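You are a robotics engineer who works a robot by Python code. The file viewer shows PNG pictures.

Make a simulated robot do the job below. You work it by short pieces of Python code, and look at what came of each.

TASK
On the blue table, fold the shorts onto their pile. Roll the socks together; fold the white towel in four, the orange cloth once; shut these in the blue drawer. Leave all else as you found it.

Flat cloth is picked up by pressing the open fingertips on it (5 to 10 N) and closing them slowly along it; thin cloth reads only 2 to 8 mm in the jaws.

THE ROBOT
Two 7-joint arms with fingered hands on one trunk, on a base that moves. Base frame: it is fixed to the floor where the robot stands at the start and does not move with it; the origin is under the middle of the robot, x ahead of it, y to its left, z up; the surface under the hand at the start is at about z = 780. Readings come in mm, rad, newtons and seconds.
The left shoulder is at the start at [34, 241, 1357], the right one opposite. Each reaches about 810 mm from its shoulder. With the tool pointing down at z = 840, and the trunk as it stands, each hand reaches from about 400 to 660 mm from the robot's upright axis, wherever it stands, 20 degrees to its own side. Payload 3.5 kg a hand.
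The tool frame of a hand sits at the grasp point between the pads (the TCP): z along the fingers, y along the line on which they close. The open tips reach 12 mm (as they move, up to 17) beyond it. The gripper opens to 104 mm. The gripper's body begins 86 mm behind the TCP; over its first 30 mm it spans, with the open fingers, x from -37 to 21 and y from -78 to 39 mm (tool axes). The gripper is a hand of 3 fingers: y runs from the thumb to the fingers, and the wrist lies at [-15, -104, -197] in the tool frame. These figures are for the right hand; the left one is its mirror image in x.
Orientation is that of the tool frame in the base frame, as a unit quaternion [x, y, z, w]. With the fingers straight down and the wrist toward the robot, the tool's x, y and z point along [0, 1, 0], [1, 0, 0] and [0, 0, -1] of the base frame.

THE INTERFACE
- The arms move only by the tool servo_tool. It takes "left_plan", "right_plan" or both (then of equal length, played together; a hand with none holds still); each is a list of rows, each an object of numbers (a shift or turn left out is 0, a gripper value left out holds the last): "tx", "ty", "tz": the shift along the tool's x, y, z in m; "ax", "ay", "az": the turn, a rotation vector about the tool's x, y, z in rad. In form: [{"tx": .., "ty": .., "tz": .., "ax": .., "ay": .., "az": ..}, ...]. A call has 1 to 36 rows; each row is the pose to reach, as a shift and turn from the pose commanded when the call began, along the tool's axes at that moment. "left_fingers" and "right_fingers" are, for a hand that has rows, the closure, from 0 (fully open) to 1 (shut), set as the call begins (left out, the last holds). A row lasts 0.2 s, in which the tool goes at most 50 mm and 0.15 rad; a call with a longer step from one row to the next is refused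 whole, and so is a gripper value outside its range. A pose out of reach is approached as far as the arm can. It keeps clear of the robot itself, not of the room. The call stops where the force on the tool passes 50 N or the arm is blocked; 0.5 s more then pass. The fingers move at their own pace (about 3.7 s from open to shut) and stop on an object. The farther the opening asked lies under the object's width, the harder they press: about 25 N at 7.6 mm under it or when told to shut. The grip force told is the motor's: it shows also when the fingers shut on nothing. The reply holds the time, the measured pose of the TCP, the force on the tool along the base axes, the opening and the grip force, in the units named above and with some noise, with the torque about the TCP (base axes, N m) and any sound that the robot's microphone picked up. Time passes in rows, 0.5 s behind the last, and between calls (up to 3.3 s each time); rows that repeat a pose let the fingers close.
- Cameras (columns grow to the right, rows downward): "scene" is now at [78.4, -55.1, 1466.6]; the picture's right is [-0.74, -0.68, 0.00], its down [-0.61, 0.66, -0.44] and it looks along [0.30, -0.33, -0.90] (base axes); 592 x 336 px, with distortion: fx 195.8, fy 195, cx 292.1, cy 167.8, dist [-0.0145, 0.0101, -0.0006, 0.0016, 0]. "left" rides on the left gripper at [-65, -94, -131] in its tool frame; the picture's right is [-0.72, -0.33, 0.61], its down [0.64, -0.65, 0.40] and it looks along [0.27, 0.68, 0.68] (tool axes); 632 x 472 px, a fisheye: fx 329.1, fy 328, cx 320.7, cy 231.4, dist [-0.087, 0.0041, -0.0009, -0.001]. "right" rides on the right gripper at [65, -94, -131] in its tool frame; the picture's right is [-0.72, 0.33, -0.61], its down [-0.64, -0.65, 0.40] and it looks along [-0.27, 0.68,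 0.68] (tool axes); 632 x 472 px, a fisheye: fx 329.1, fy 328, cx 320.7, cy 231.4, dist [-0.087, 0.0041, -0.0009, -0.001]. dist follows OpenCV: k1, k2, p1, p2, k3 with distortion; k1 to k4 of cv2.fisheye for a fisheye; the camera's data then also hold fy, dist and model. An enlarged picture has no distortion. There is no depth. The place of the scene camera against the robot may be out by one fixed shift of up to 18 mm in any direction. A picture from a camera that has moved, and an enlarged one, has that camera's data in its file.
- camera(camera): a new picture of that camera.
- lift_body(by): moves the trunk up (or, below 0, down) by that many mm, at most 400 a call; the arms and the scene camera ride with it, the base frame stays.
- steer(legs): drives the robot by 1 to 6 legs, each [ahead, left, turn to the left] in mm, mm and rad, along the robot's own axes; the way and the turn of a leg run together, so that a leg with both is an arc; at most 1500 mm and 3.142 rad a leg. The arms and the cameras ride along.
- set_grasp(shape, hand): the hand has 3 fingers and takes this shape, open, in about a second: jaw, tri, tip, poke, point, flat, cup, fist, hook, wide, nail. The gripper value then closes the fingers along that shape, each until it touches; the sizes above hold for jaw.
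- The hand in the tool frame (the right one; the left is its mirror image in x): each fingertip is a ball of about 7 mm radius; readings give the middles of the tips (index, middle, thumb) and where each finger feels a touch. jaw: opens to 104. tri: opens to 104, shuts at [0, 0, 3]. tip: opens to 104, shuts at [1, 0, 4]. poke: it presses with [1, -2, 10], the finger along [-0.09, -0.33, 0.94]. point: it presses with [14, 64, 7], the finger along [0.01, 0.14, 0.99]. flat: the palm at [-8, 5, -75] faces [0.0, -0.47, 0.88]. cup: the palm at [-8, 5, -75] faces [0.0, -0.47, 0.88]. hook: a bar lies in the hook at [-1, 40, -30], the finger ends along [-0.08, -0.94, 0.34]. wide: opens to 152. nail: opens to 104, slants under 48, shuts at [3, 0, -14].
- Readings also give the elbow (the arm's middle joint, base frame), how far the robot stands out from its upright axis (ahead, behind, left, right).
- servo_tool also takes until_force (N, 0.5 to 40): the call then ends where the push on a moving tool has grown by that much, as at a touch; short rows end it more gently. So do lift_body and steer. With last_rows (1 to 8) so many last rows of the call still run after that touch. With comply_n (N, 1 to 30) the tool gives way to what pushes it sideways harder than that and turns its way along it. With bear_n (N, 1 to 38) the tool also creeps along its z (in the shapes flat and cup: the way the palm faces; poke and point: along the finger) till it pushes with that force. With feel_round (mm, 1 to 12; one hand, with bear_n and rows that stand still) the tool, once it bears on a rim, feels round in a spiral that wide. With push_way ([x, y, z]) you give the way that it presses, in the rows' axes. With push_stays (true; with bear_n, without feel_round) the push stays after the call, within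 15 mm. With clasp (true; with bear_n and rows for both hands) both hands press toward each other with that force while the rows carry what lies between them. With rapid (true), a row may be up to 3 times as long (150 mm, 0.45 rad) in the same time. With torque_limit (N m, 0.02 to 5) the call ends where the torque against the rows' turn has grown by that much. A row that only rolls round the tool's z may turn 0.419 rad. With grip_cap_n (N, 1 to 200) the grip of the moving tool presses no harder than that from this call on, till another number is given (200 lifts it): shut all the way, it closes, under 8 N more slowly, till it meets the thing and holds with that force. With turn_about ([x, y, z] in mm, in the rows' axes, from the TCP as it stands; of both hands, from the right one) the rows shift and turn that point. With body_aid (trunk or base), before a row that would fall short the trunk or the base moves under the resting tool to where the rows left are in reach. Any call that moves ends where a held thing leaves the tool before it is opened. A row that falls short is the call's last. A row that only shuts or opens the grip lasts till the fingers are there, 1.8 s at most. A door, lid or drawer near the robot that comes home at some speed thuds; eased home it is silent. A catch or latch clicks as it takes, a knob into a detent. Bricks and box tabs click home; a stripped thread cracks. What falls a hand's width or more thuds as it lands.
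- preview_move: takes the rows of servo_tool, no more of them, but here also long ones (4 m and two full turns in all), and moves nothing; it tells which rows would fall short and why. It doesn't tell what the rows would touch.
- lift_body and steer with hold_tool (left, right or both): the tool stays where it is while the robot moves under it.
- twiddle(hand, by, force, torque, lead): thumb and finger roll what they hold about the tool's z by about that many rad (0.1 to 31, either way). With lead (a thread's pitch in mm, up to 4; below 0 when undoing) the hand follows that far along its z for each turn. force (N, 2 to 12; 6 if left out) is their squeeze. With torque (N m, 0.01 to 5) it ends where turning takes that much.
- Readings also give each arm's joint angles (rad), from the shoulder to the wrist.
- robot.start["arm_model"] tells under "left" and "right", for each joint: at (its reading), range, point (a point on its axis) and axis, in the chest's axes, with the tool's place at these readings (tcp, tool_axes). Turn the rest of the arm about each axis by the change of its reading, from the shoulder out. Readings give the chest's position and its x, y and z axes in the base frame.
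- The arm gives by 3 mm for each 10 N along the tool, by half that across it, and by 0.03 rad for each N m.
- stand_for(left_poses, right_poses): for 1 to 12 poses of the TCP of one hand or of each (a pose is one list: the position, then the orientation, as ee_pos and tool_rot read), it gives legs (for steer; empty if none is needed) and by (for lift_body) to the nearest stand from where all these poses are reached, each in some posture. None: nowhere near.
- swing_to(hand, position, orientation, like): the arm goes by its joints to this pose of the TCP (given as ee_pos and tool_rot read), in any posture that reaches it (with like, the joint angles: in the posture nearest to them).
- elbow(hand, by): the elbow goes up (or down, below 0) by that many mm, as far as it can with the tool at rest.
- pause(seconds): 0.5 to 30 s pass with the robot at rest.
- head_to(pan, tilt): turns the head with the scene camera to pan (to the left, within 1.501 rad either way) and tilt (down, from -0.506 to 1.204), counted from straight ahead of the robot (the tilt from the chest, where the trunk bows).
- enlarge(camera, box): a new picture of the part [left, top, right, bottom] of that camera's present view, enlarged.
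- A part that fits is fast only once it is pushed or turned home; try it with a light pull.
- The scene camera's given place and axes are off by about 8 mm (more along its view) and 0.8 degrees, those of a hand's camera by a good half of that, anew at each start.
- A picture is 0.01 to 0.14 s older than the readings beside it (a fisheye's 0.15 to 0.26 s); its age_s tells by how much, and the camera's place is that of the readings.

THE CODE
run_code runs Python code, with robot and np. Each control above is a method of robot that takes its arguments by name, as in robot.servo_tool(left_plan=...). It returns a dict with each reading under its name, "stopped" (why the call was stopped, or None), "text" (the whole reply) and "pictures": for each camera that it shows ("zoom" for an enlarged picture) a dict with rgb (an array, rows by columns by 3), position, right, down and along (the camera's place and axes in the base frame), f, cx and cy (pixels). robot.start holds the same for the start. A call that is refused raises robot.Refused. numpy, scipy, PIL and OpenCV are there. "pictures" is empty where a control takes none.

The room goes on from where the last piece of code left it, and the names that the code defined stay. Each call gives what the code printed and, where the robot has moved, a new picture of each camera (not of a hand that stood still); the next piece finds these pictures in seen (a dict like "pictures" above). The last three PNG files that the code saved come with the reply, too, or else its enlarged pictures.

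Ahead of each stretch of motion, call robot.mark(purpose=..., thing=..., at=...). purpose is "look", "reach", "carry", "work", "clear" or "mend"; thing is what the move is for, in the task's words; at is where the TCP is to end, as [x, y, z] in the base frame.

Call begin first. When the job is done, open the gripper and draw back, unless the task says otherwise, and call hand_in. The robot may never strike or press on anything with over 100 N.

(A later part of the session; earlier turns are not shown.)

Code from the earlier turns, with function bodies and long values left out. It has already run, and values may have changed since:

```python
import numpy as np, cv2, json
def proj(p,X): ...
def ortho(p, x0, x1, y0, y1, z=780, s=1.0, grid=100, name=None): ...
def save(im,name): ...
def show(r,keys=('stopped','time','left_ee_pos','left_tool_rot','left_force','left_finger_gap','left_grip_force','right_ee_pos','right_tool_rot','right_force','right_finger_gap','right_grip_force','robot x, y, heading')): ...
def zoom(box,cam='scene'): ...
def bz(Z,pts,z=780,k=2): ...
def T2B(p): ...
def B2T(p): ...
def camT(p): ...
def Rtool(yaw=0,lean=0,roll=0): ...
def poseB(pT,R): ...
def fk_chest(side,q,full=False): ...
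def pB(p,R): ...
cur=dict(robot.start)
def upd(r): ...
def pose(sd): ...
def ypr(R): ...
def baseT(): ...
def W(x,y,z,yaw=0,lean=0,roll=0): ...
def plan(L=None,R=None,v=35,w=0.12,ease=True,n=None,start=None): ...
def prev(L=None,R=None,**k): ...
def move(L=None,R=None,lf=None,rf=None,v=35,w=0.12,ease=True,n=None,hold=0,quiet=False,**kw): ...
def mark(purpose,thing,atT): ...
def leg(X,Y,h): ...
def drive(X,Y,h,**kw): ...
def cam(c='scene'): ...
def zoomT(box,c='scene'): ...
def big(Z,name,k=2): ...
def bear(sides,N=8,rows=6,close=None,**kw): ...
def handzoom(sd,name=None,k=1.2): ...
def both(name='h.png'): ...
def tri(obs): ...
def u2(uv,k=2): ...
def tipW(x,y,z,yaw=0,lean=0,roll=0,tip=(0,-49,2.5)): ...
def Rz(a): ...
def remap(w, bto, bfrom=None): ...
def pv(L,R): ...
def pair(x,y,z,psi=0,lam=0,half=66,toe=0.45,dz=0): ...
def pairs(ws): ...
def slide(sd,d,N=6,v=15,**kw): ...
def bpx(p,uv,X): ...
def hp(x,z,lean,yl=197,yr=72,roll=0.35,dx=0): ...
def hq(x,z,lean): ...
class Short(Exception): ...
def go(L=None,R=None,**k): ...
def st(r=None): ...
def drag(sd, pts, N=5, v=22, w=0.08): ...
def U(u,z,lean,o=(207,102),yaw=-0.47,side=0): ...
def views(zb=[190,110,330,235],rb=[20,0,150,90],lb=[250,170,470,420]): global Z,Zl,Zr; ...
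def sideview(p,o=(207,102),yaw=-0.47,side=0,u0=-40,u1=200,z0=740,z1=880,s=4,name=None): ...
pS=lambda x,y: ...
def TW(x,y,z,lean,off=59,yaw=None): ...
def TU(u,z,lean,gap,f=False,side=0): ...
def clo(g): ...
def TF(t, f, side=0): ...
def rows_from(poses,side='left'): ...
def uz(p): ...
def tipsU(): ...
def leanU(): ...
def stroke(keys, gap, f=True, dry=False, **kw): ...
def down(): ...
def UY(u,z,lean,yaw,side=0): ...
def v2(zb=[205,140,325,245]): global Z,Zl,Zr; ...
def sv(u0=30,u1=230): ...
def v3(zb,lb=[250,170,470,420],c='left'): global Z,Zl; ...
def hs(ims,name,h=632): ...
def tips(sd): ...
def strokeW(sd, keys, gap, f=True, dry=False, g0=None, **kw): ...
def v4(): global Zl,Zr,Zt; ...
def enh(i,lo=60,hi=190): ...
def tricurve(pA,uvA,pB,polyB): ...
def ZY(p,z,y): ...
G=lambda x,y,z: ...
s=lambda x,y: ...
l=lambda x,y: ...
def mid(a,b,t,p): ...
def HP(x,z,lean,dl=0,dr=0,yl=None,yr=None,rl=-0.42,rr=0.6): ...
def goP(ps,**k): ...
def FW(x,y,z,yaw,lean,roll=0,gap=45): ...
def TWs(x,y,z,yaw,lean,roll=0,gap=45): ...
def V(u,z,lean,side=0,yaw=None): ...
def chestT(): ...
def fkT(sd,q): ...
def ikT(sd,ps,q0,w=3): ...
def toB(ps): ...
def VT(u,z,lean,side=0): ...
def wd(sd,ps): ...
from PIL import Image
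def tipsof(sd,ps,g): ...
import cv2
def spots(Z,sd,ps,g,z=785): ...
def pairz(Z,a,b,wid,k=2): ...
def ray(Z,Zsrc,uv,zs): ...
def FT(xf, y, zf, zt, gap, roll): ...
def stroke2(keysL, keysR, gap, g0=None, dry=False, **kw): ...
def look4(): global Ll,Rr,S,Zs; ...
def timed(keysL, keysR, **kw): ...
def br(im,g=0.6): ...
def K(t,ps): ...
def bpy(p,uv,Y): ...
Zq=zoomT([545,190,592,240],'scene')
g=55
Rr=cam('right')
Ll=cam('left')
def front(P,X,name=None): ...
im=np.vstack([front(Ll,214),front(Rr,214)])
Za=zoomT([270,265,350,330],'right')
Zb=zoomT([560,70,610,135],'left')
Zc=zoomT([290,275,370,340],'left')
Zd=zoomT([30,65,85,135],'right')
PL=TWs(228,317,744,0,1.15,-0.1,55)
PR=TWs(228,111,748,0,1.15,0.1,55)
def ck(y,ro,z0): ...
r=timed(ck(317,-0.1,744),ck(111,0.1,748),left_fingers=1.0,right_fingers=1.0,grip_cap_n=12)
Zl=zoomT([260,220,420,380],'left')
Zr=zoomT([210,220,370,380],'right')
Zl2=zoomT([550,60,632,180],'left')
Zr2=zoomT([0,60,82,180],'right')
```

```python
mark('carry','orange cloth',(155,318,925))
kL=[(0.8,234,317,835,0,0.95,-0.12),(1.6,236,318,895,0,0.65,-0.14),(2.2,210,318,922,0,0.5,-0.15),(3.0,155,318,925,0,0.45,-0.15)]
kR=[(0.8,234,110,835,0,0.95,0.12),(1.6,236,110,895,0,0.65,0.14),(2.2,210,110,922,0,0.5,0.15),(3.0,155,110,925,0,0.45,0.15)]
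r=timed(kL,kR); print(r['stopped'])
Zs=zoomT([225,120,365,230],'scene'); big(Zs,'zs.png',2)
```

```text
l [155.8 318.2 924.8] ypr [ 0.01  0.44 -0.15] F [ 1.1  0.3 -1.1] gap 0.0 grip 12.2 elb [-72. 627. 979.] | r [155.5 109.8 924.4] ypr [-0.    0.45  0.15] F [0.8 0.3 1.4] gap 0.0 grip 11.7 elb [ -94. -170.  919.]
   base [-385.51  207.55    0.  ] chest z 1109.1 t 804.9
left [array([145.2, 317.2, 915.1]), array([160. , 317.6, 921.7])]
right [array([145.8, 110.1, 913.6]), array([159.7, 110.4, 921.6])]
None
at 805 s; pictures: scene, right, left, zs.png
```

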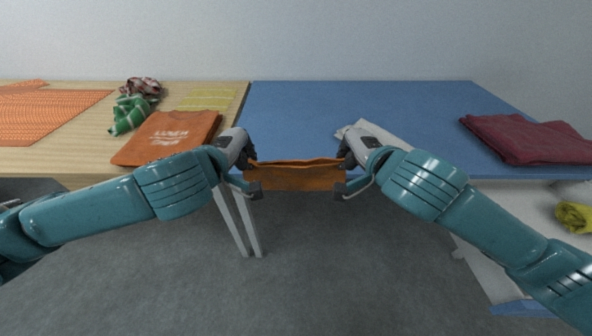

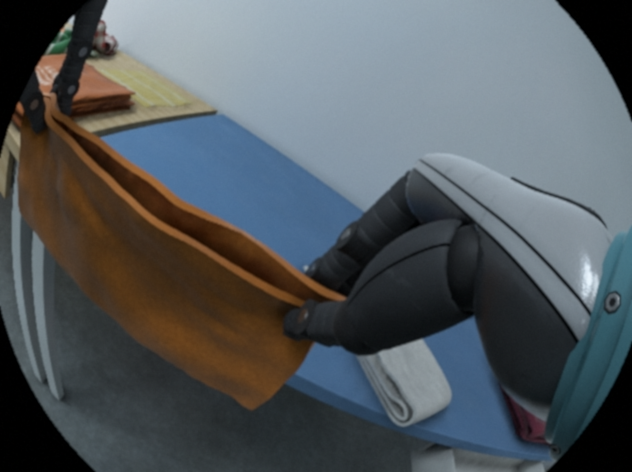

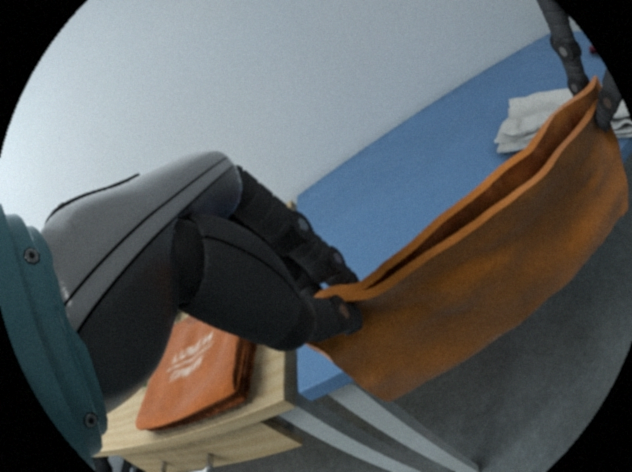

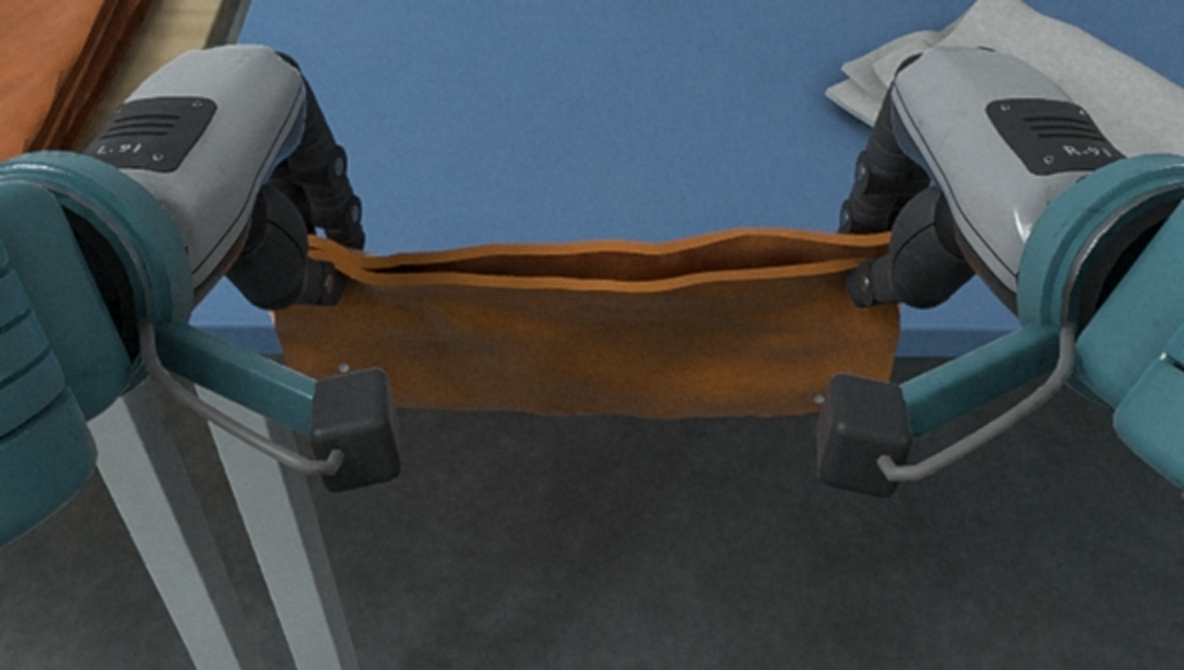

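```python
dy=207.5+240
L=[W(170,-335+dy,900,0,0.45,-0.15),W(185,-335+dy,790,0,0.45,-0.15),W(160,-335+dy,725,0,0.45,-0.15),W(122,-335+dy,692,0,0.45,-0.15),W(95,-335+dy,700,0,0.4,-0.15)]
R=[W(170,-543+dy,900,0,0.45,0.15),W(185,-543+dy,790,0,0.45,0.15),W(160,-543+dy,725,0,0.45,0.15),W(122,-543+dy,692,0,0.45,0.15),W(95,-543+dy,700,0,0.4,0.15)]
print([(wd('left',a),wd('right',b)) for a,b in zip(L,R)])
print(pv(L,R))
q=np.array(cur['left_joint angles'])
for ps in L:
    out=ikT('left',ps,q); q=np.array(out[0]); print(q.round(2),round(out[1],2))
Ll=cam('left'); Rr=cam('right'); S=cam('scene')
print('fold corners',tri([(Ll,(388,400)),(Rr,(22,222))]),tri([(Ll,(628,200)),(Rr,(253,408))]))
```

```text
[(414, 311), (458, 368), (474, 387), (473, 386), (453, 361)]
every row is in reach
[ 1.28  0.01 -1.35  1.76 -0.01 -1.62  1.44] 0.06
[ 1.15  0.02 -1.48  1.54 -0.16 -1.38  1.58] 0.03
[ 1.04  0.01 -1.57  1.45 -0.29 -1.32  1.7 ] 0.02
[ 0.96  0.01 -1.64  1.46 -0.38 -1.36  1.77] 0.01
[ 0.94  0.03 -1.63  1.57 -0.34 -1.44  1.73] 0.01
fold corners (array([158.1, 343.2, 803.3]), [5.3, 5.3]) (array([132.5,  94.7, 840.1]), [1.4, 1.4])
at 806 s; pictures: scene
```

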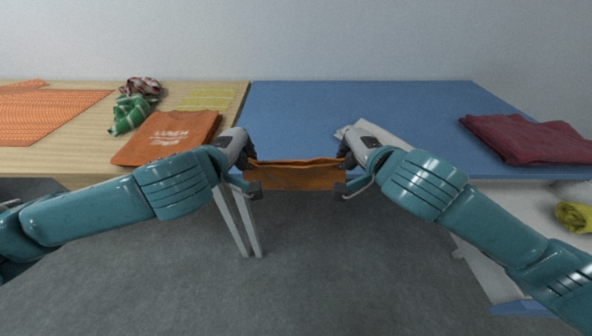

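```python
mark('carry','orange cloth',(155,-338,925))
drive(-387,-242,0); print(cur['stopped'])
S=cam('scene'); Image.fromarray(S['rgb']).resize((1184,672),Image.LANCZOS).save('scene.png')
```

```text
l [ 155.8 -131.   925.2] ypr [ 0.01  0.44 -0.15] F [ 0.7  0.2 -1.7] gap 0.0 grip 11.8 elb [-72. 177. 979.] | r [ 155.1 -339.2  924.6] ypr [-0.    0.45  0.15] F [-0.   1.2  2. ] gap 0.0 grip 11.6 elb [ -93. -619.  919.]
   base [-383.71 -238.28    0.01] chest z 1109.2 t 809.1
None
at 809 s; pictures: scene, right, left, scene.png
```

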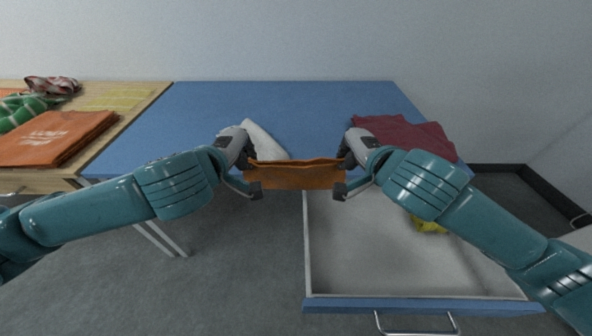

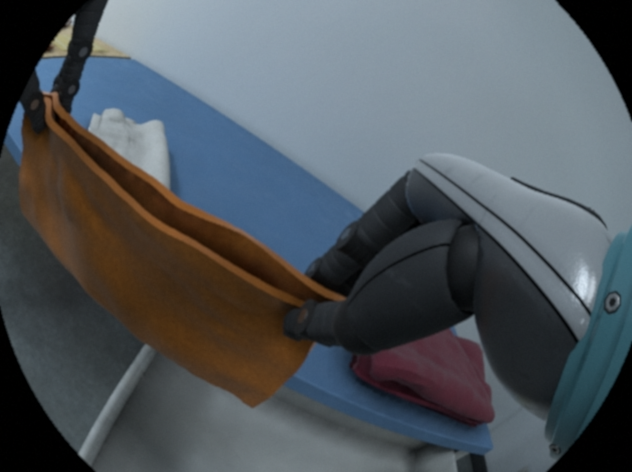

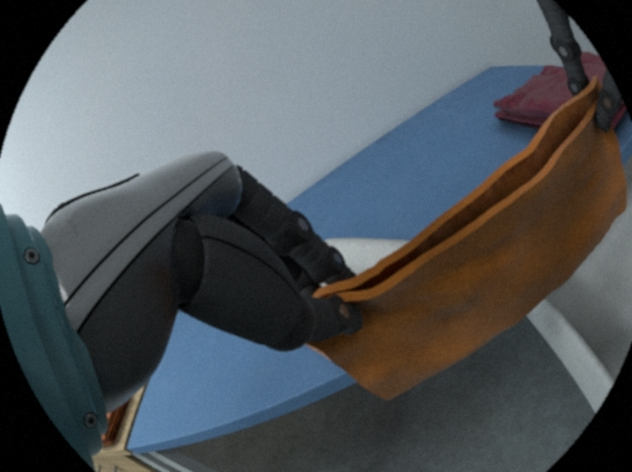

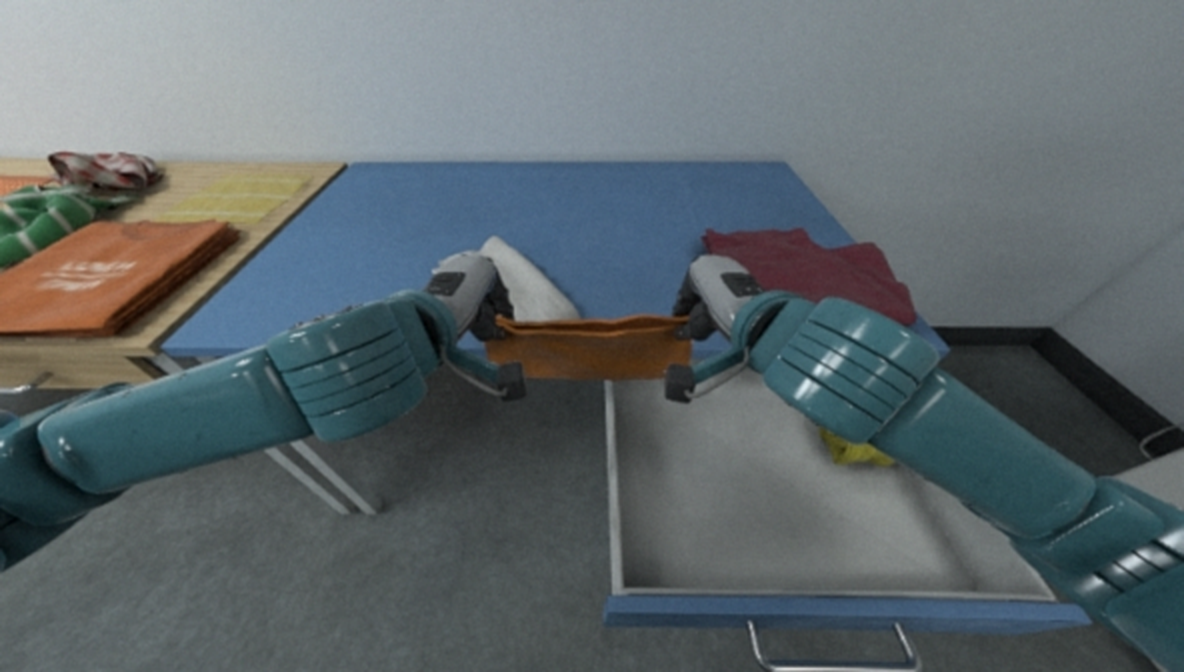

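```python
mark('carry','orange cloth',(114,-333,694))
def two(keys,yl=-333,yr=-541,ro=0.13):
    kL=[(t,x,yl+dy_,z,0,le,-ro) for t,x,dy_,z,le in keys]; kR=[(t,x,yr+dy_,z,0,le,ro) for t,x,dy_,z,le in keys]; return kL,kR
kL,kR=two([(1.0,165,90,915,0.45),(1.8,185,8,880,0.45),(2.6,210,0,805,0.45),(3.0,212,0,778,0.45),(3.6,182,0,748,0.46),(4.2,145,0,715,0.46),(5.0,114,0,694,0.46)])
r=timed(kL,kR); print(r['stopped'])
Zs=zoomT([295,165,455,275],'scene'); big(Zs,'zs.png',2)
```

```text
l [ 114.1 -333.1  694.3] ypr [-0.    0.46 -0.13] F [ 1.5  0.3 -0.1] gap 0.0 grip 12.2 elb [-90. -19. 876.] | r [ 113.3 -541.6  694.4] ypr [-0.    0.46  0.13] F [1.5 1.2 4.4] gap 0.0 grip 11.9 elb [-302. -706.  907.]
   base [-383.63 -238.78    0.01] chest z 1109.5 t 815.0
left [array([ 103.7, -334. ,  684.4]), array([ 118.4, -333.7,  691.3])]
right [array([ 103.7, -541.4,  683.5]), array([ 117.5, -541. ,  691.6])]
None
at 815 s; pictures: scene, right, left, zs.png
```

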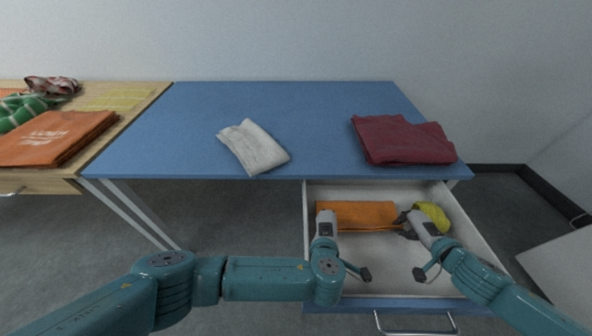

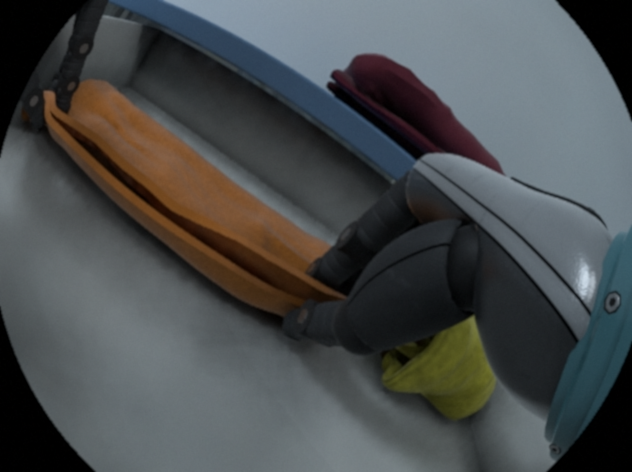

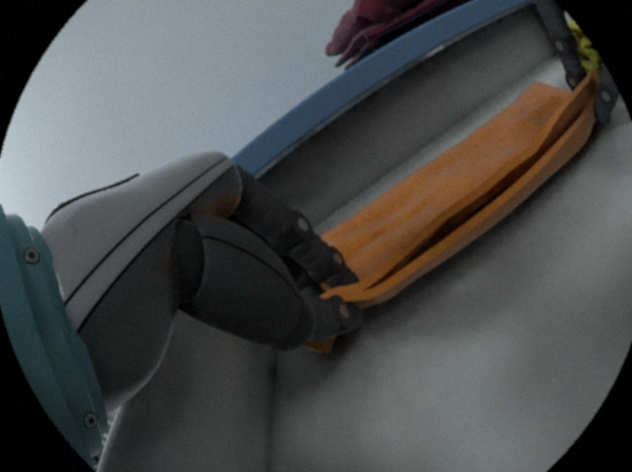

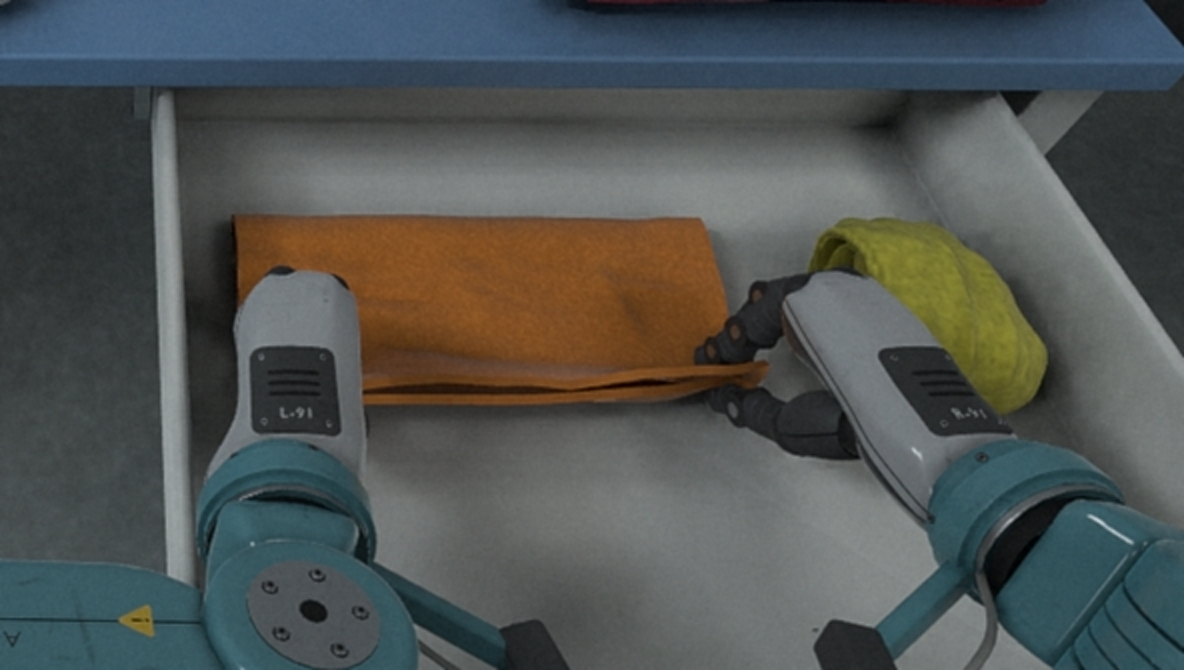

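```python
mark('clear','orange cloth',(80,-333,730))
kL,kR=two([(0.6,118,0,700,0.45),(1.3,123,0,704,0.42),(2.1,98,0,704,0.33),(2.7,80,0,708,0.28),(3.3,76,0,735,0.28)])
r=timed(kL,kR,left_fingers=clo(34),right_fingers=clo(34),grip_cap_n=200); print(r['stopped'])
Zs=zoomT([295,165,455,275],'scene'); big(Zs,'zs.png',2)
```

```text
l [  76.4 -332.3  734.4] ypr [-0.    0.28 -0.13] F [ 0.8  0.5 -1.4] gap 33.4 grip 0.1 elb [-83. -12. 881.] | r [  76.2 -539.7  734.1] ypr [0.   0.28 0.13] F [0.7 0.8 0.8] gap 33.8 grip 0.1 elb [-283. -750.  975.]
   base [-383.63 -238.78    0.01] chest z 1109.7 t 819.3
left [array([  52.3, -332.8,  724.4]), array([ 100.4, -332.8,  737.8])]
right [array([  52.5, -538.2,  724.4]), array([ 100.7, -539.2,  737. ])]
None
at 819 s; pictures: scene, right, left, zs.png
```

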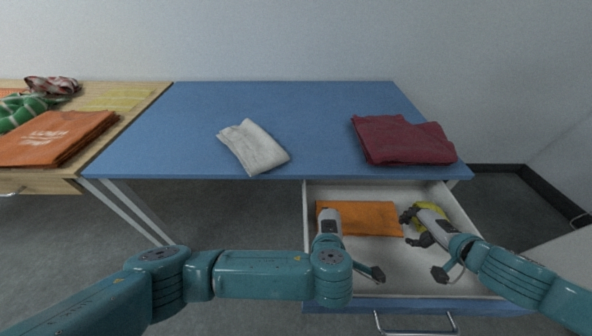

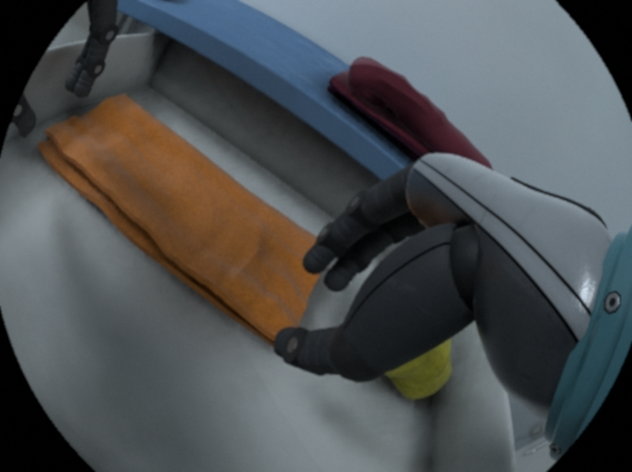

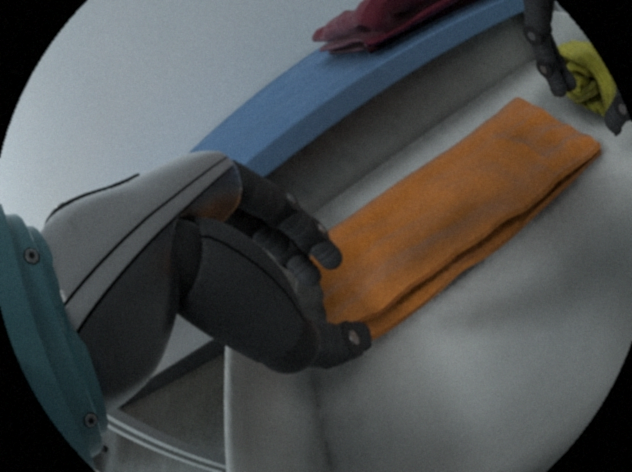

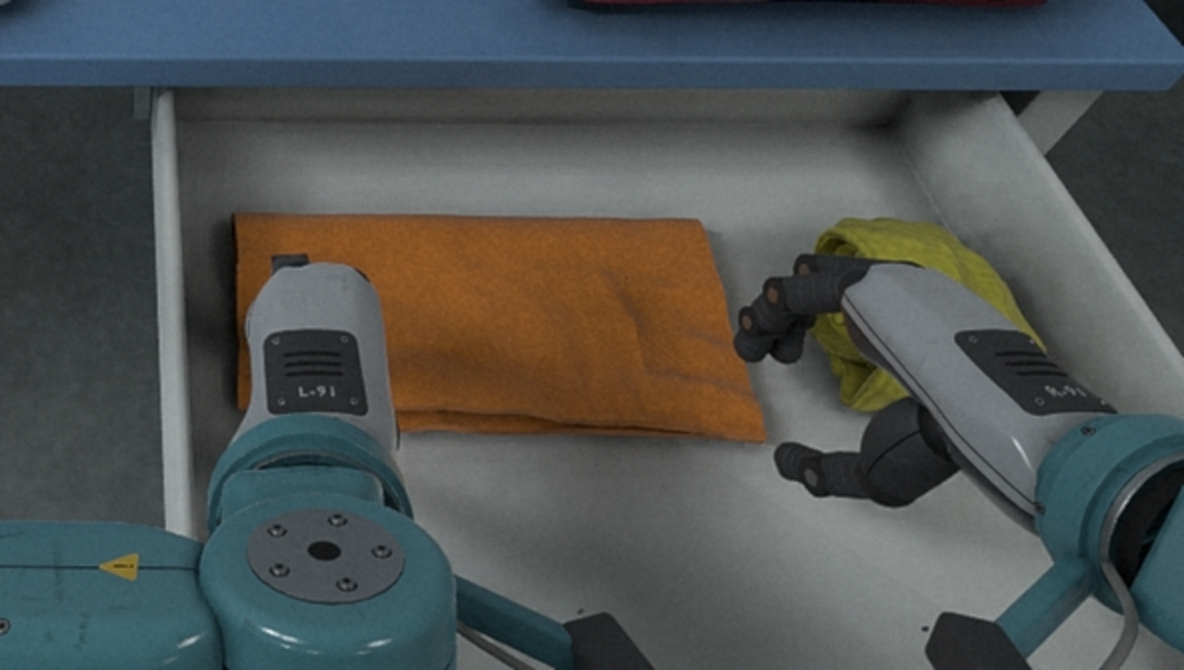

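```python
Z3=zoomT([205,110,300,185],'scene')
o=ortho(Z3,200,600,-280,100,z=797,s=2,grid=20,name='ortho.png')
def Hh(x,y,z,az,lean,roll=0): return (np.array([x,y,z],float),Rz(az)@W(0,0,0,0,lean,roll)[1])
def HF(x,y,z,az,lean,roll=0,g=98):
    p,Rm=Hh(x,y,z,az,lean,roll); return (p-Rm@np.array([0,g/2+9.5,3.7]),Rm)
def HT(x,y,z,az,lean,roll=0,g=98):
    p,Rm=Hh(x,y,z,az,lean,roll); return (p-Rm@np.array([0,-g/2-9.5,2.6]),Rm)
print(Rz(0.3).shape)
q=np.array(cur['left_joint angles'])
for ps in [Hh(110,-280,840,0,0.6,-0.1),Hh(160,-150,800,0.05,1.0,-0.05),HF(307,-143,803,0.1,1.0),HF(245,-75,803,-0.2,1.0),Hh(230,-80,800,0.15,1.1),Hh(290,-70,930,0.1,0.7),Hh(280,-90,1060,-0.1,0.4),Hh(120,-330,1030,-0.9,0.4),Hh(15,-600,930,-1.5,0.4),Hh(15,-480,800,-1.55,0.35),Hh(15,-365,700,-1.55,0.3)]:
    out=ikT('left',ps,q); q=np.array(out[0]); print(ps[0].round(),q.round(2),round(out[1],2),wd('left',ps))
print(robot.start['arm_model']['left']['range'])
```

```text
(3, 3)
[ 110. -280.  840.] [ 1.09  0.18 -1.55  2.01 -0.38 -1.72  1.52] 0.02 362
[ 160. -150.  800.] [ 1.06  0.5  -1.79  1.87 -0.88 -1.6   1.88] 0.06 394
[ 272. -146.  756.] [ 1.1   0.29 -1.71  1.29 -0.8  -1.36  2.06] 0.06 501
[211. -68. 756.] [ 1.14  0.73 -1.88  1.65 -1.07 -1.18  2.3 ] 0.05 440
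[230. -80. 800.] [ 1.1   0.53 -1.73  1.64 -0.89 -1.54  2.01] 0.04 442
[290. -70. 930.] [ 1.5   0.68 -1.51  1.88 -0.03 -1.29  1.56] 0.1 391
[ 280.  -90. 1060.] [ 1.8   0.66 -1.27  1.77  0.77 -1.28  1.01] 0.09 413
[ 120. -330. 1030.] [ 1.75  0.36 -1.3   1.96  0.92 -1.03  0.82] 0.03 370
[  15. -600.  930.] [ 1.66 -0.4  -1.57  1.14  1.36 -0.5   0.09] 8.32 529
[  15. -480.  800.] [ 1.48 -0.06 -1.75  1.45  1.25 -0.39  0.03] 0.04 475
[  15. -365.  700.] [ 1.4   0.21 -1.94  1.57  1.28 -0.21 -0.14] 0.08 455
[[-1.15192, 2.96706], [-0.40143, 2.56563], [-2.56563, 2.56563], [0.03491, 2.51327], [-2.86234, 2.86234], [-2.00713, 2.00713], [-3.00197, 3.00197]]
at 819 s; pictures: ortho.png
```

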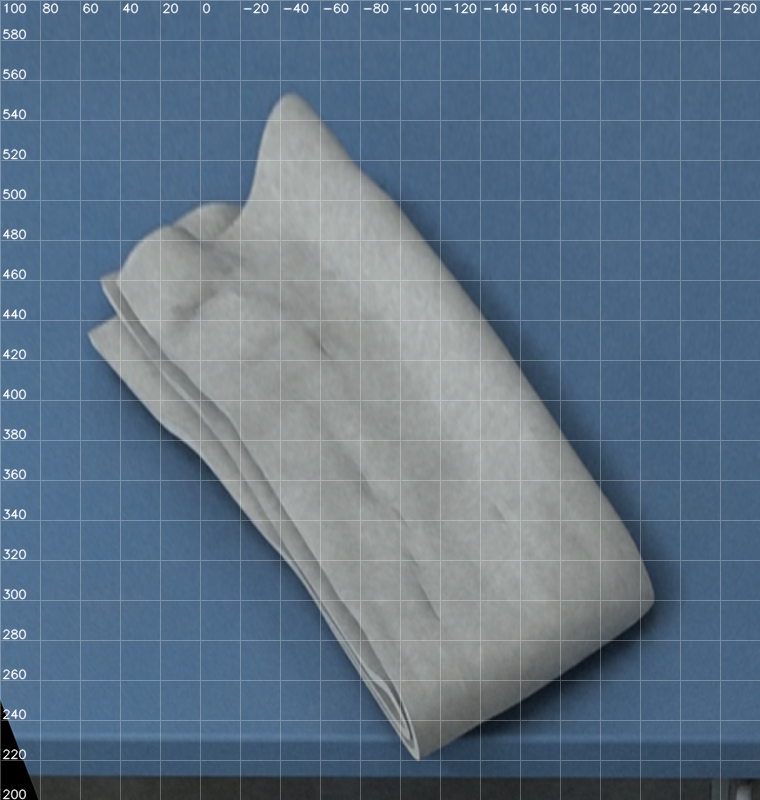

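```python
Lp=[Hh(85,-325,815,0,0.45,-0.12),Hh(125,-240,840,0,0.75,-0.08),Hh(170,-150,805,0,1.0,-0.03),HF(287,-143,826,0,1.0),HF(287,-143,803,0,1.0),HF(242,-82,803,-0.3,1.0),Hh(230,-85,800,0.15,1.1),Hh(290,-80,930,0.1,0.7),Hh(280,-100,1050,-0.1,0.4),Hh(120,-330,1030,-0.9,0.4),Hh(15,-590,950,-1.5,0.4),Hh(15,-590,915,-1.5,0.4),Hh(15,-480,800,-1.55,0.35),Hh(15,-365,700,-1.55,0.3)]
Rp=[W(60,-542,815,0,0.55,0.12),W(-40,-535,825,0,0.9,0.08)]+[W(-150,-515,815,0,1.15,0.02)]*12
pl=dict(left_plan=rows_from(Lp,'left'),right_plan=rows_from(Rp,'right'))
print(robot.preview_move(**pl)['text'])
```

```text
every row is in reach
left fingertips at the last pose, as now bent (base frame): [[-127.0, -368.0, 704.0], [-111.0, -374.0, 704.0], [-106.0, -325.0, 690.0]]
right fingertips at the last pose, as now bent (base frame): [[-306.0, -430.0, 836.0], [-311.0, -446.0, 836.0], [-327.0, -428.0, 791.0]]
at 819 s; pictures: scene
```

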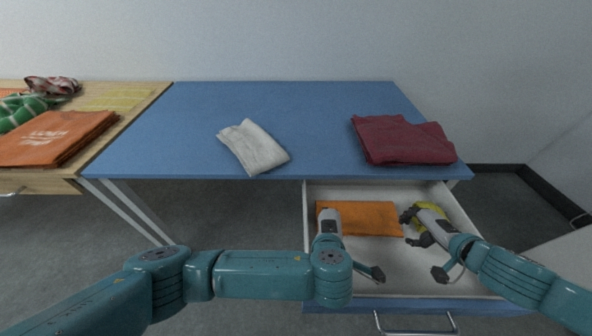

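```python
mark('reach','white towel',tuple(Lp[3][0]))
kL=[K(0.8,Lp[0]),K(1.6,Lp[1]),K(2.4,Lp[2]),K(3.4,Lp[3])]
kR=[K(0.8,Rp[0]),K(1.8,Rp[1]),K(3.4,Rp[2])]
r=timed(kL,kR,left_fingers=0.0); print(r['stopped'],cur['left_joint angles'],cur['right_joint angles'])
Z3=zoomT([205,110,325,200],'scene'); big(Z3,'zs.png',2)
Zq=zoomT([300,175,460,260],'scene'); big(Zq,'zq.png',2)
```

```text
l [ 251.6 -142.4  780.1] ypr [-0.01  1.    0.01] F [ 1.5  1.6 -1.7] gap 95.8 grip 0.0 elb [-60. 102. 930.] | r [-149.9 -515.5  815.9] ypr [-0.    1.15  0.03] F [0.7 0.2 3.1] gap 33.8 grip 0.0 elb [-492. -677. 1010.]
   base [-383.73 -238.81    0.01] chest z 1110.1 t 823.3
left [array([ 220.3, -141.6,  729.3]), array([ 286.1, -142.8,  827.8])]
right [array([-157.7, -514.3,  791.5]), array([-136.4, -515.4,  836.5])]
None [1.148, 0.421, -1.759, 1.52, -0.805, -1.351, 2.026] [-1.044, 0.747, -0.283, 2.169, -2.363, -1.232, 2.539]
at 824 s; pictures: scene, right, left, zs.png, zq.png
```

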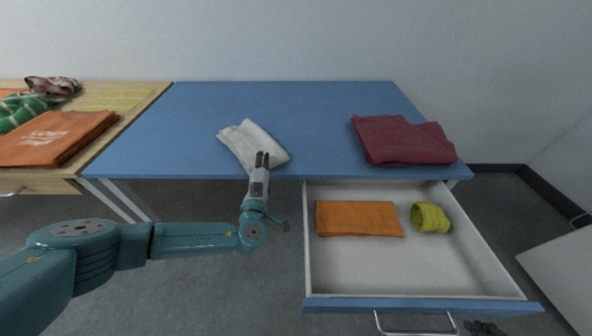

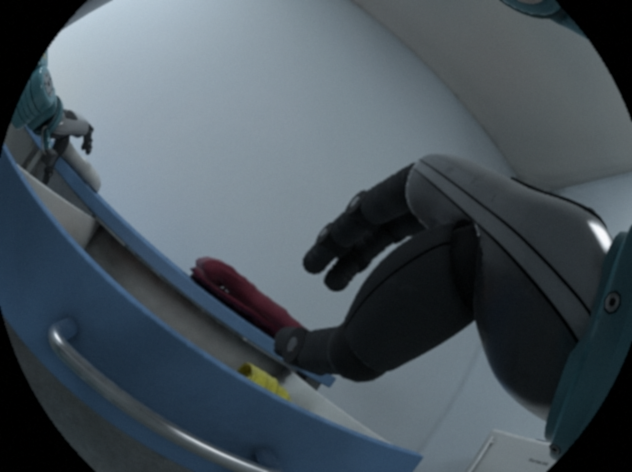

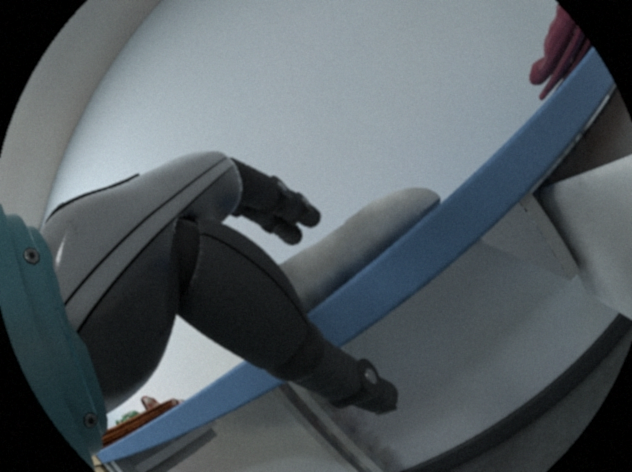

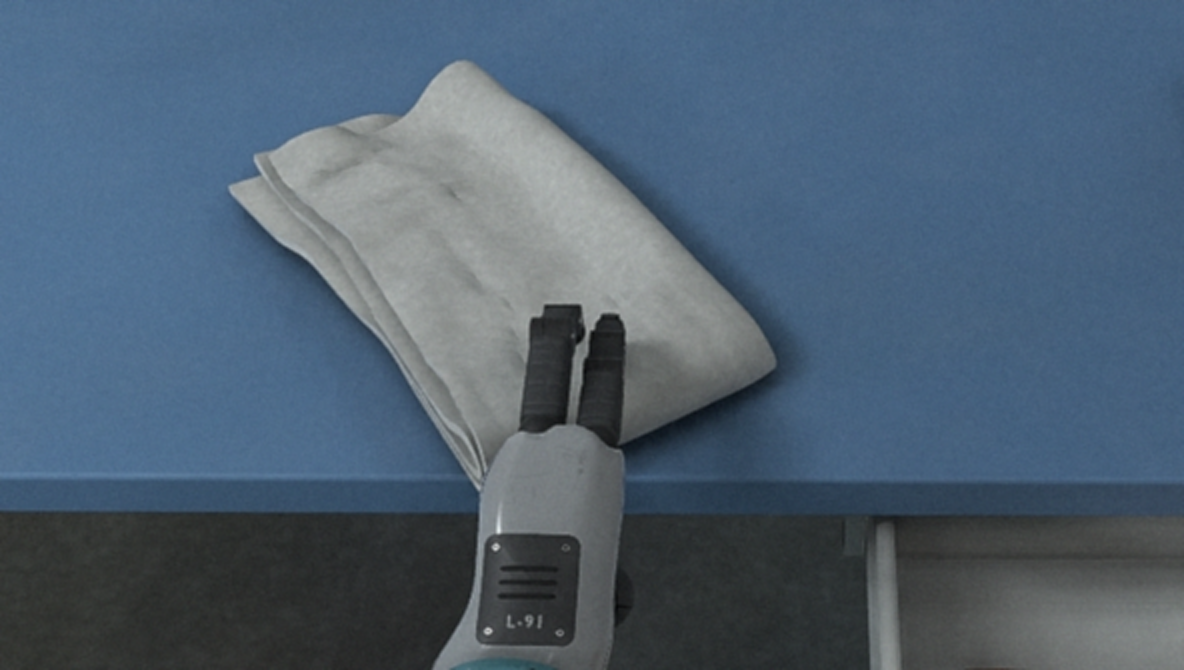

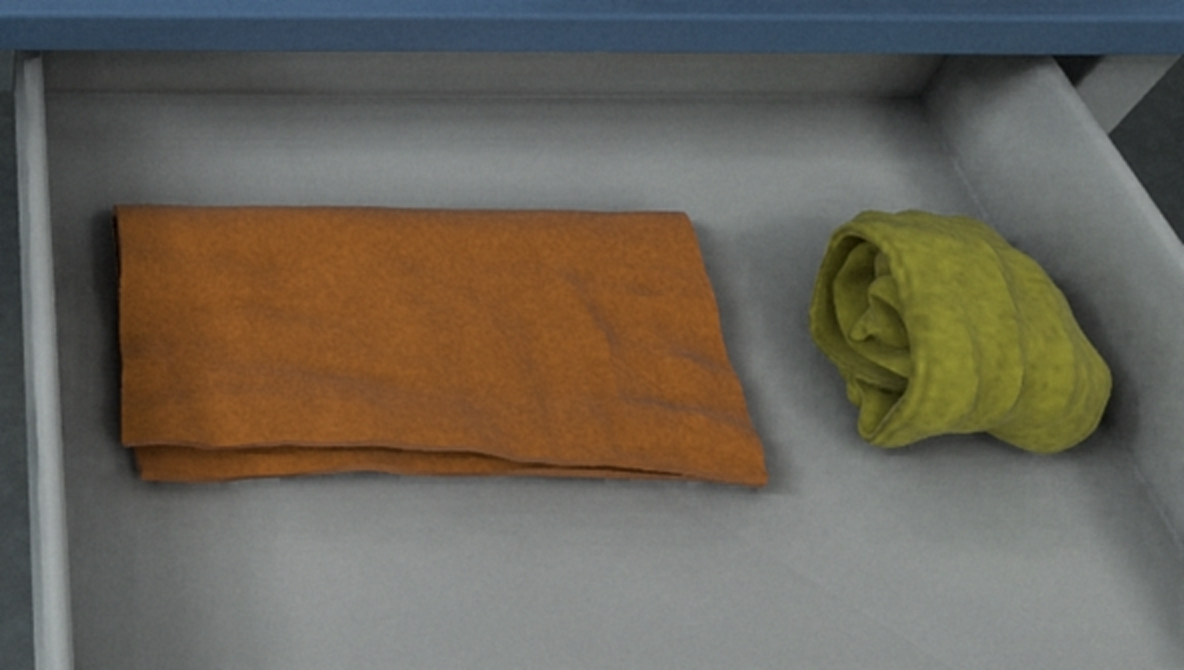

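```python
mark('work','white towel',(211,-72,757))
timed([K(0.8,HF(287,-143,804,0,1.0))],None)
z0=tips('left')[1][2]; print(z0)
zz=804
kL=[K(0.6,HF(287,-143,zz,0,1.0)),K(1.4,HF(270,-125,zz,-0.08,1.0)),K(2.4,HF(249,-96,zz,-0.22,1.0)),K(3.0,HF(243,-84,zz,-0.28,1.0))]
r=timed(kL,None,bear_n=4,push_way=down()); print(r['stopped'])
Z3=zoomT([205,110,325,200],'scene'); big(Z3,'zs.png',2)
```

```text
l [ 252.8 -143.4  756.7] ypr [ 0.  1. -0.] F [ 1.3  1.2 -1.3] gap 95.8 grip 0.0 elb [-65.  92. 918.] | r [-149.9 -515.7  815.6] ypr [-0.    1.15  0.03] F [0.5 0.2 3. ] gap 33.8 grip 0.1 elb [-492. -677. 1011.]
   base [-383.63 -238.78    0.01] chest z 1109.9 t 826.0
left [array([ 221.6, -143. ,  705.8]), array([ 286.5, -143.3,  805.3])]
right [array([-157.7, -514.5,  791.3]), array([-136.3, -515.6,  836.2])]
805.3331929371456
l [208.7 -75.9 749.5] ypr [-0.27  1.01 -0.  ] F [1.8 0.1 2.3] gap 98.8 grip 0.0 elb [-101.  186.  950.] | r [-150.2 -515.7  815.7] ypr [-0.    1.15  0.03] F [0.3 0.6 3.1] gap 33.8 grip 0.1 elb [-492. -677. 1011.]
   base [-383.73 -238.81    0.01] chest z 1110.0 t 829.8
left [array([178.8, -67.2, 698.5]), array([242.5, -85.4, 797.6])]
right [array([-158. , -514.5,  791.4]), array([-136.6, -515.6,  836.3])]
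None
at 830 s; pictures: scene, left, zs.png
```

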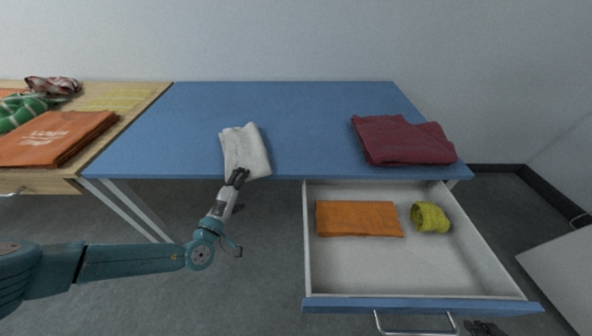

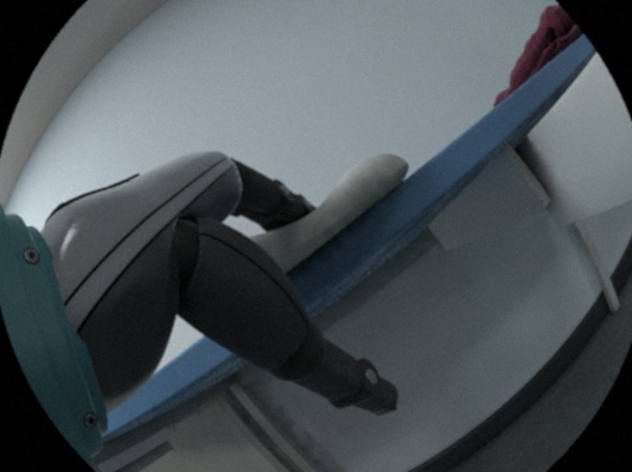

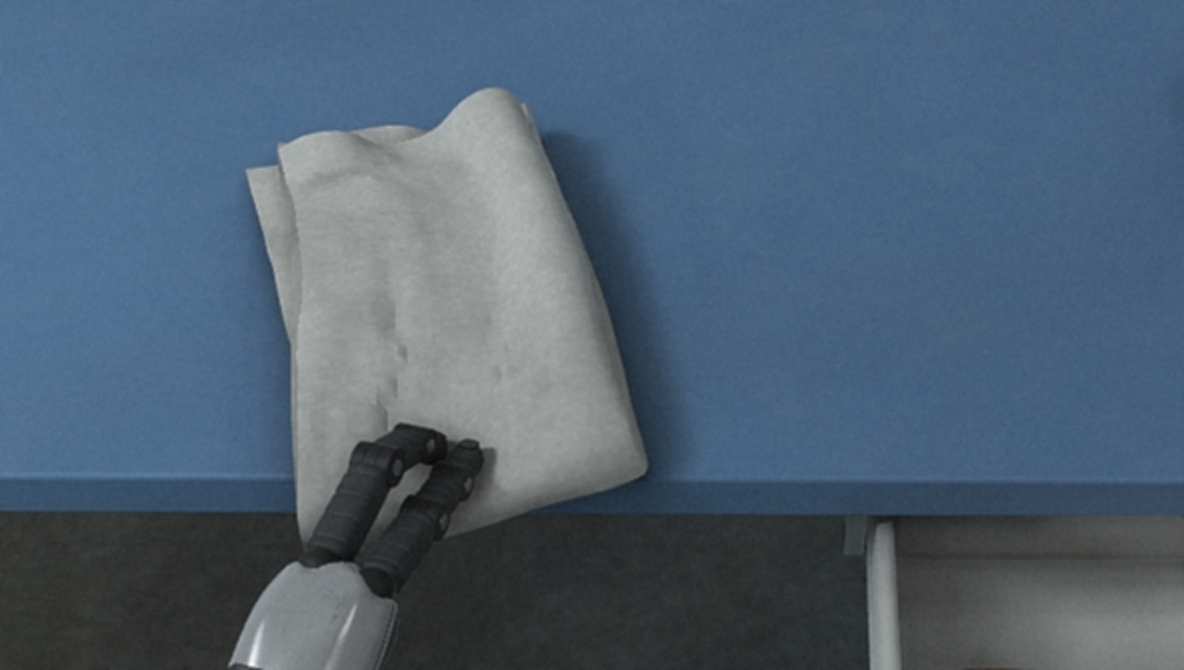

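```python
o=ortho(Z3,160,560,-220,80,z=795,s=2,grid=20,name='ortho.png')
Ll=cam('left'); Zl=zoomT([230,130,430,330],'left'); big(Zl,'zs.png',1)
for X in (205,215,225): print(X,[bpx(Ll,uv,X).round().tolist() for uv in ((288,272),(330,235),(405,175))])
print(cur['left_fingertips'],[l for l in cur['text'].split('\n') if 'touch' in l])
```

```text
205 [[[205.0, -67.0, 771.0]], [[205.0, -96.0, 773.0]], [[205.0, -149.0, 773.0]]]
215 [[[215.0, -65.0, 773.0]], [[215.0, -96.0, 775.0]], [[215.0, -152.0, 775.0]]]
225 [[[225.0, -64.0, 775.0]], [[225.0, -96.0, 777.0]], [[225.0, -155.0, 777.0]]]
[[-6.3, 59.2, 4.0], [10.6, 59.6, 3.8], [0.4, -59.7, 1.1]] []
at 830 s; pictures: ortho.png, zs.png
```

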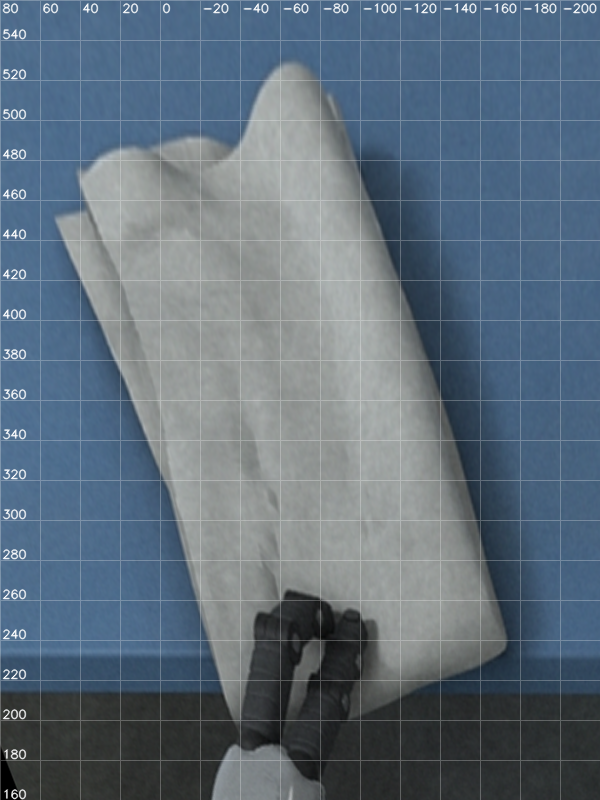

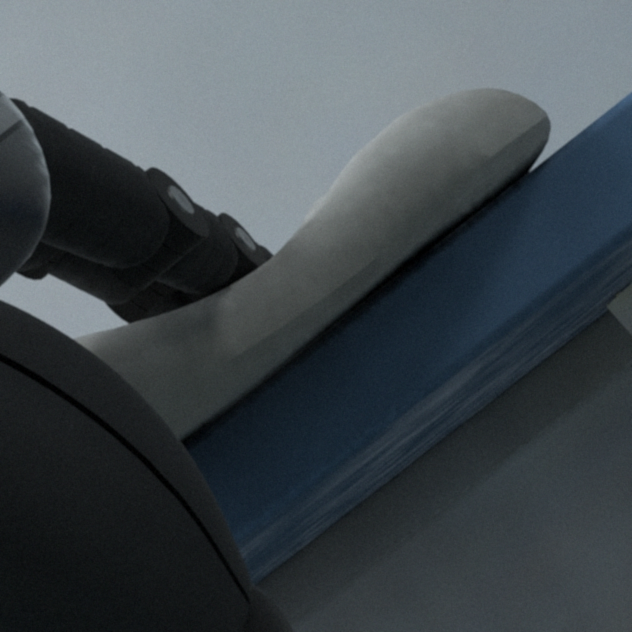

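```python
mark('reach','white towel',(230,-99,803))
timed([K(0.4,HF(243,-85,814,-0.22,1.02)),K(1.4,HF(258,-91,823,0.3,1.15))],None)
kL=[]
for t,x,z in ((0.6,219,733),(1.2,225,747),(1.8,226.5,763),(2.4,227,779),(3.0,228,790),(3.6,228,793),(4.0,228,793)):
    g=max(98-28*t,7); kL.append(K(t,HT(x,-100+(x-227)*0.31,z,0.3,1.15,0,g-3)))
print([np.round(k[1:4]).tolist() for k in kL])
r=timed(kL,None,left_fingers=1.0,grip_cap_n=14); print(r['stopped'],cur['left_joint angles'])
Z3=zoomT([205,110,325,200],'scene'); big(Z3,'zs.png',2)
Zl=zoomT([260,200,460,400],'left'); big(Zl,'zl.png',1)
```

```text
Traceback (most recent call last):
  File "code262", line 2, in <module>
    timed([K(0.4,HF(243,-85,814,-0.22,1.02)),K(1.4,HF(258,-91,823,0.3,1.15))],None)
    ~~~~~^^^^^^^^^^^^^^^^^^^^^^^^^^^^^^^^^^^^^^^^^^^^^^^^^^^^^^^^^^^^^^^^^^^^^^^^^^
  File "code218", line 16, in timed
    r=upd(robot.servo_tool(**pl,**kw)); st(r)
          ~~~~~~~~~~~~~~~~^^^^^^^^^^^
Refused: row 7 steps farther than a row can; nothing moved
at 830 s; pictures: scene
```

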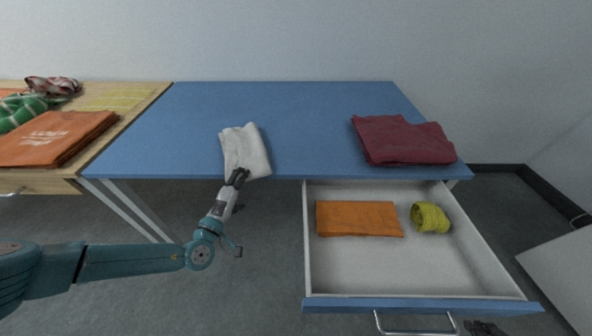

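```python
timed([K(0.4,HF(243,-85,814,-0.22,1.02)),K(1.0,HF(250,-88,821,0.05,1.09)),K(1.8,HF(258,-91,823,0.3,1.15))],None)
kL=[]
for t,x,z in ((0.6,219,733),(1.2,225,747),(1.8,226.5,763),(2.4,227,779),(3.0,228,790),(3.6,228,793),(4.0,228,793)):
    g=max(98-28*t,7); kL.append(K(t,HT(x,-100+(x-227)*0.31,z,0.3,1.15,0,g-3)))
print([np.round(k[1:4]).tolist() for k in kL])
r=timed(kL,None,left_fingers=1.0,grip_cap_n=14); print(r['stopped'],cur['left_joint angles'])
Z3=zoomT([205,110,325,200],'scene'); big(Z3,'zs.png',2)
Zl=zoomT([260,200,460,400],'left'); big(Zl,'zl.png',1)
```

```text
l [232.  -98.  768.2] ypr [0.29 1.15 0.01] F [ 0.8  1.2 -2.2] gap 97.7 grip 0.0 elb [-84.  74. 891.] | r [-149.9 -515.7  815.7] ypr [-0.    1.15  0.03] F [0.7 0.3 2.7] gap 33.8 grip 0.0 elb [-492. -677. 1011.]
   base [-383.63 -238.78    0.01] chest z 1109.0 t 831.9
left [array([ 210.2, -104.5,  713.7]), array([257.9, -90.3, 817.9])]
right [array([-157.7, -514.5,  791.4]), array([-136.3, -515.6,  836.3])]
[[236.0, -97.0, 778.0], [238.0, -96.0, 785.0], [237.0, -97.0, 793.0], [234.0, -98.0, 801.0], [232.0, -99.0, 805.0], [230.0, -99.0, 805.0], [230.0, -99.0, 805.0]]
l [230.8 -98.5 805. ] ypr [ 0.31  1.15 -0.01] F [ 1.5  1.6 -2.1] gap 0.4 grip 13.8 elb [-76.  90. 904.] | r [-149.9 -515.6  815.6] ypr [-0.    1.15  0.03] F [0.7 0.5 3. ] gap 33.8 grip 0.1 elb [-492. -677. 1011.]
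   base [-383.63 -238.78    0.01] chest z 1109.1 t 836.7
left [array([228.3, -99.1, 788.7]), array([237. , -96.6, 807.9])]
right [array([-157.7, -514.4,  791.3]), array([-136.3, -515.5,  836.2])]
None [1.038, 0.379, -1.653, 1.515, -0.92, -1.669, 1.916]
at 837 s; pictures: scene, left, zs.png, zl.png
```

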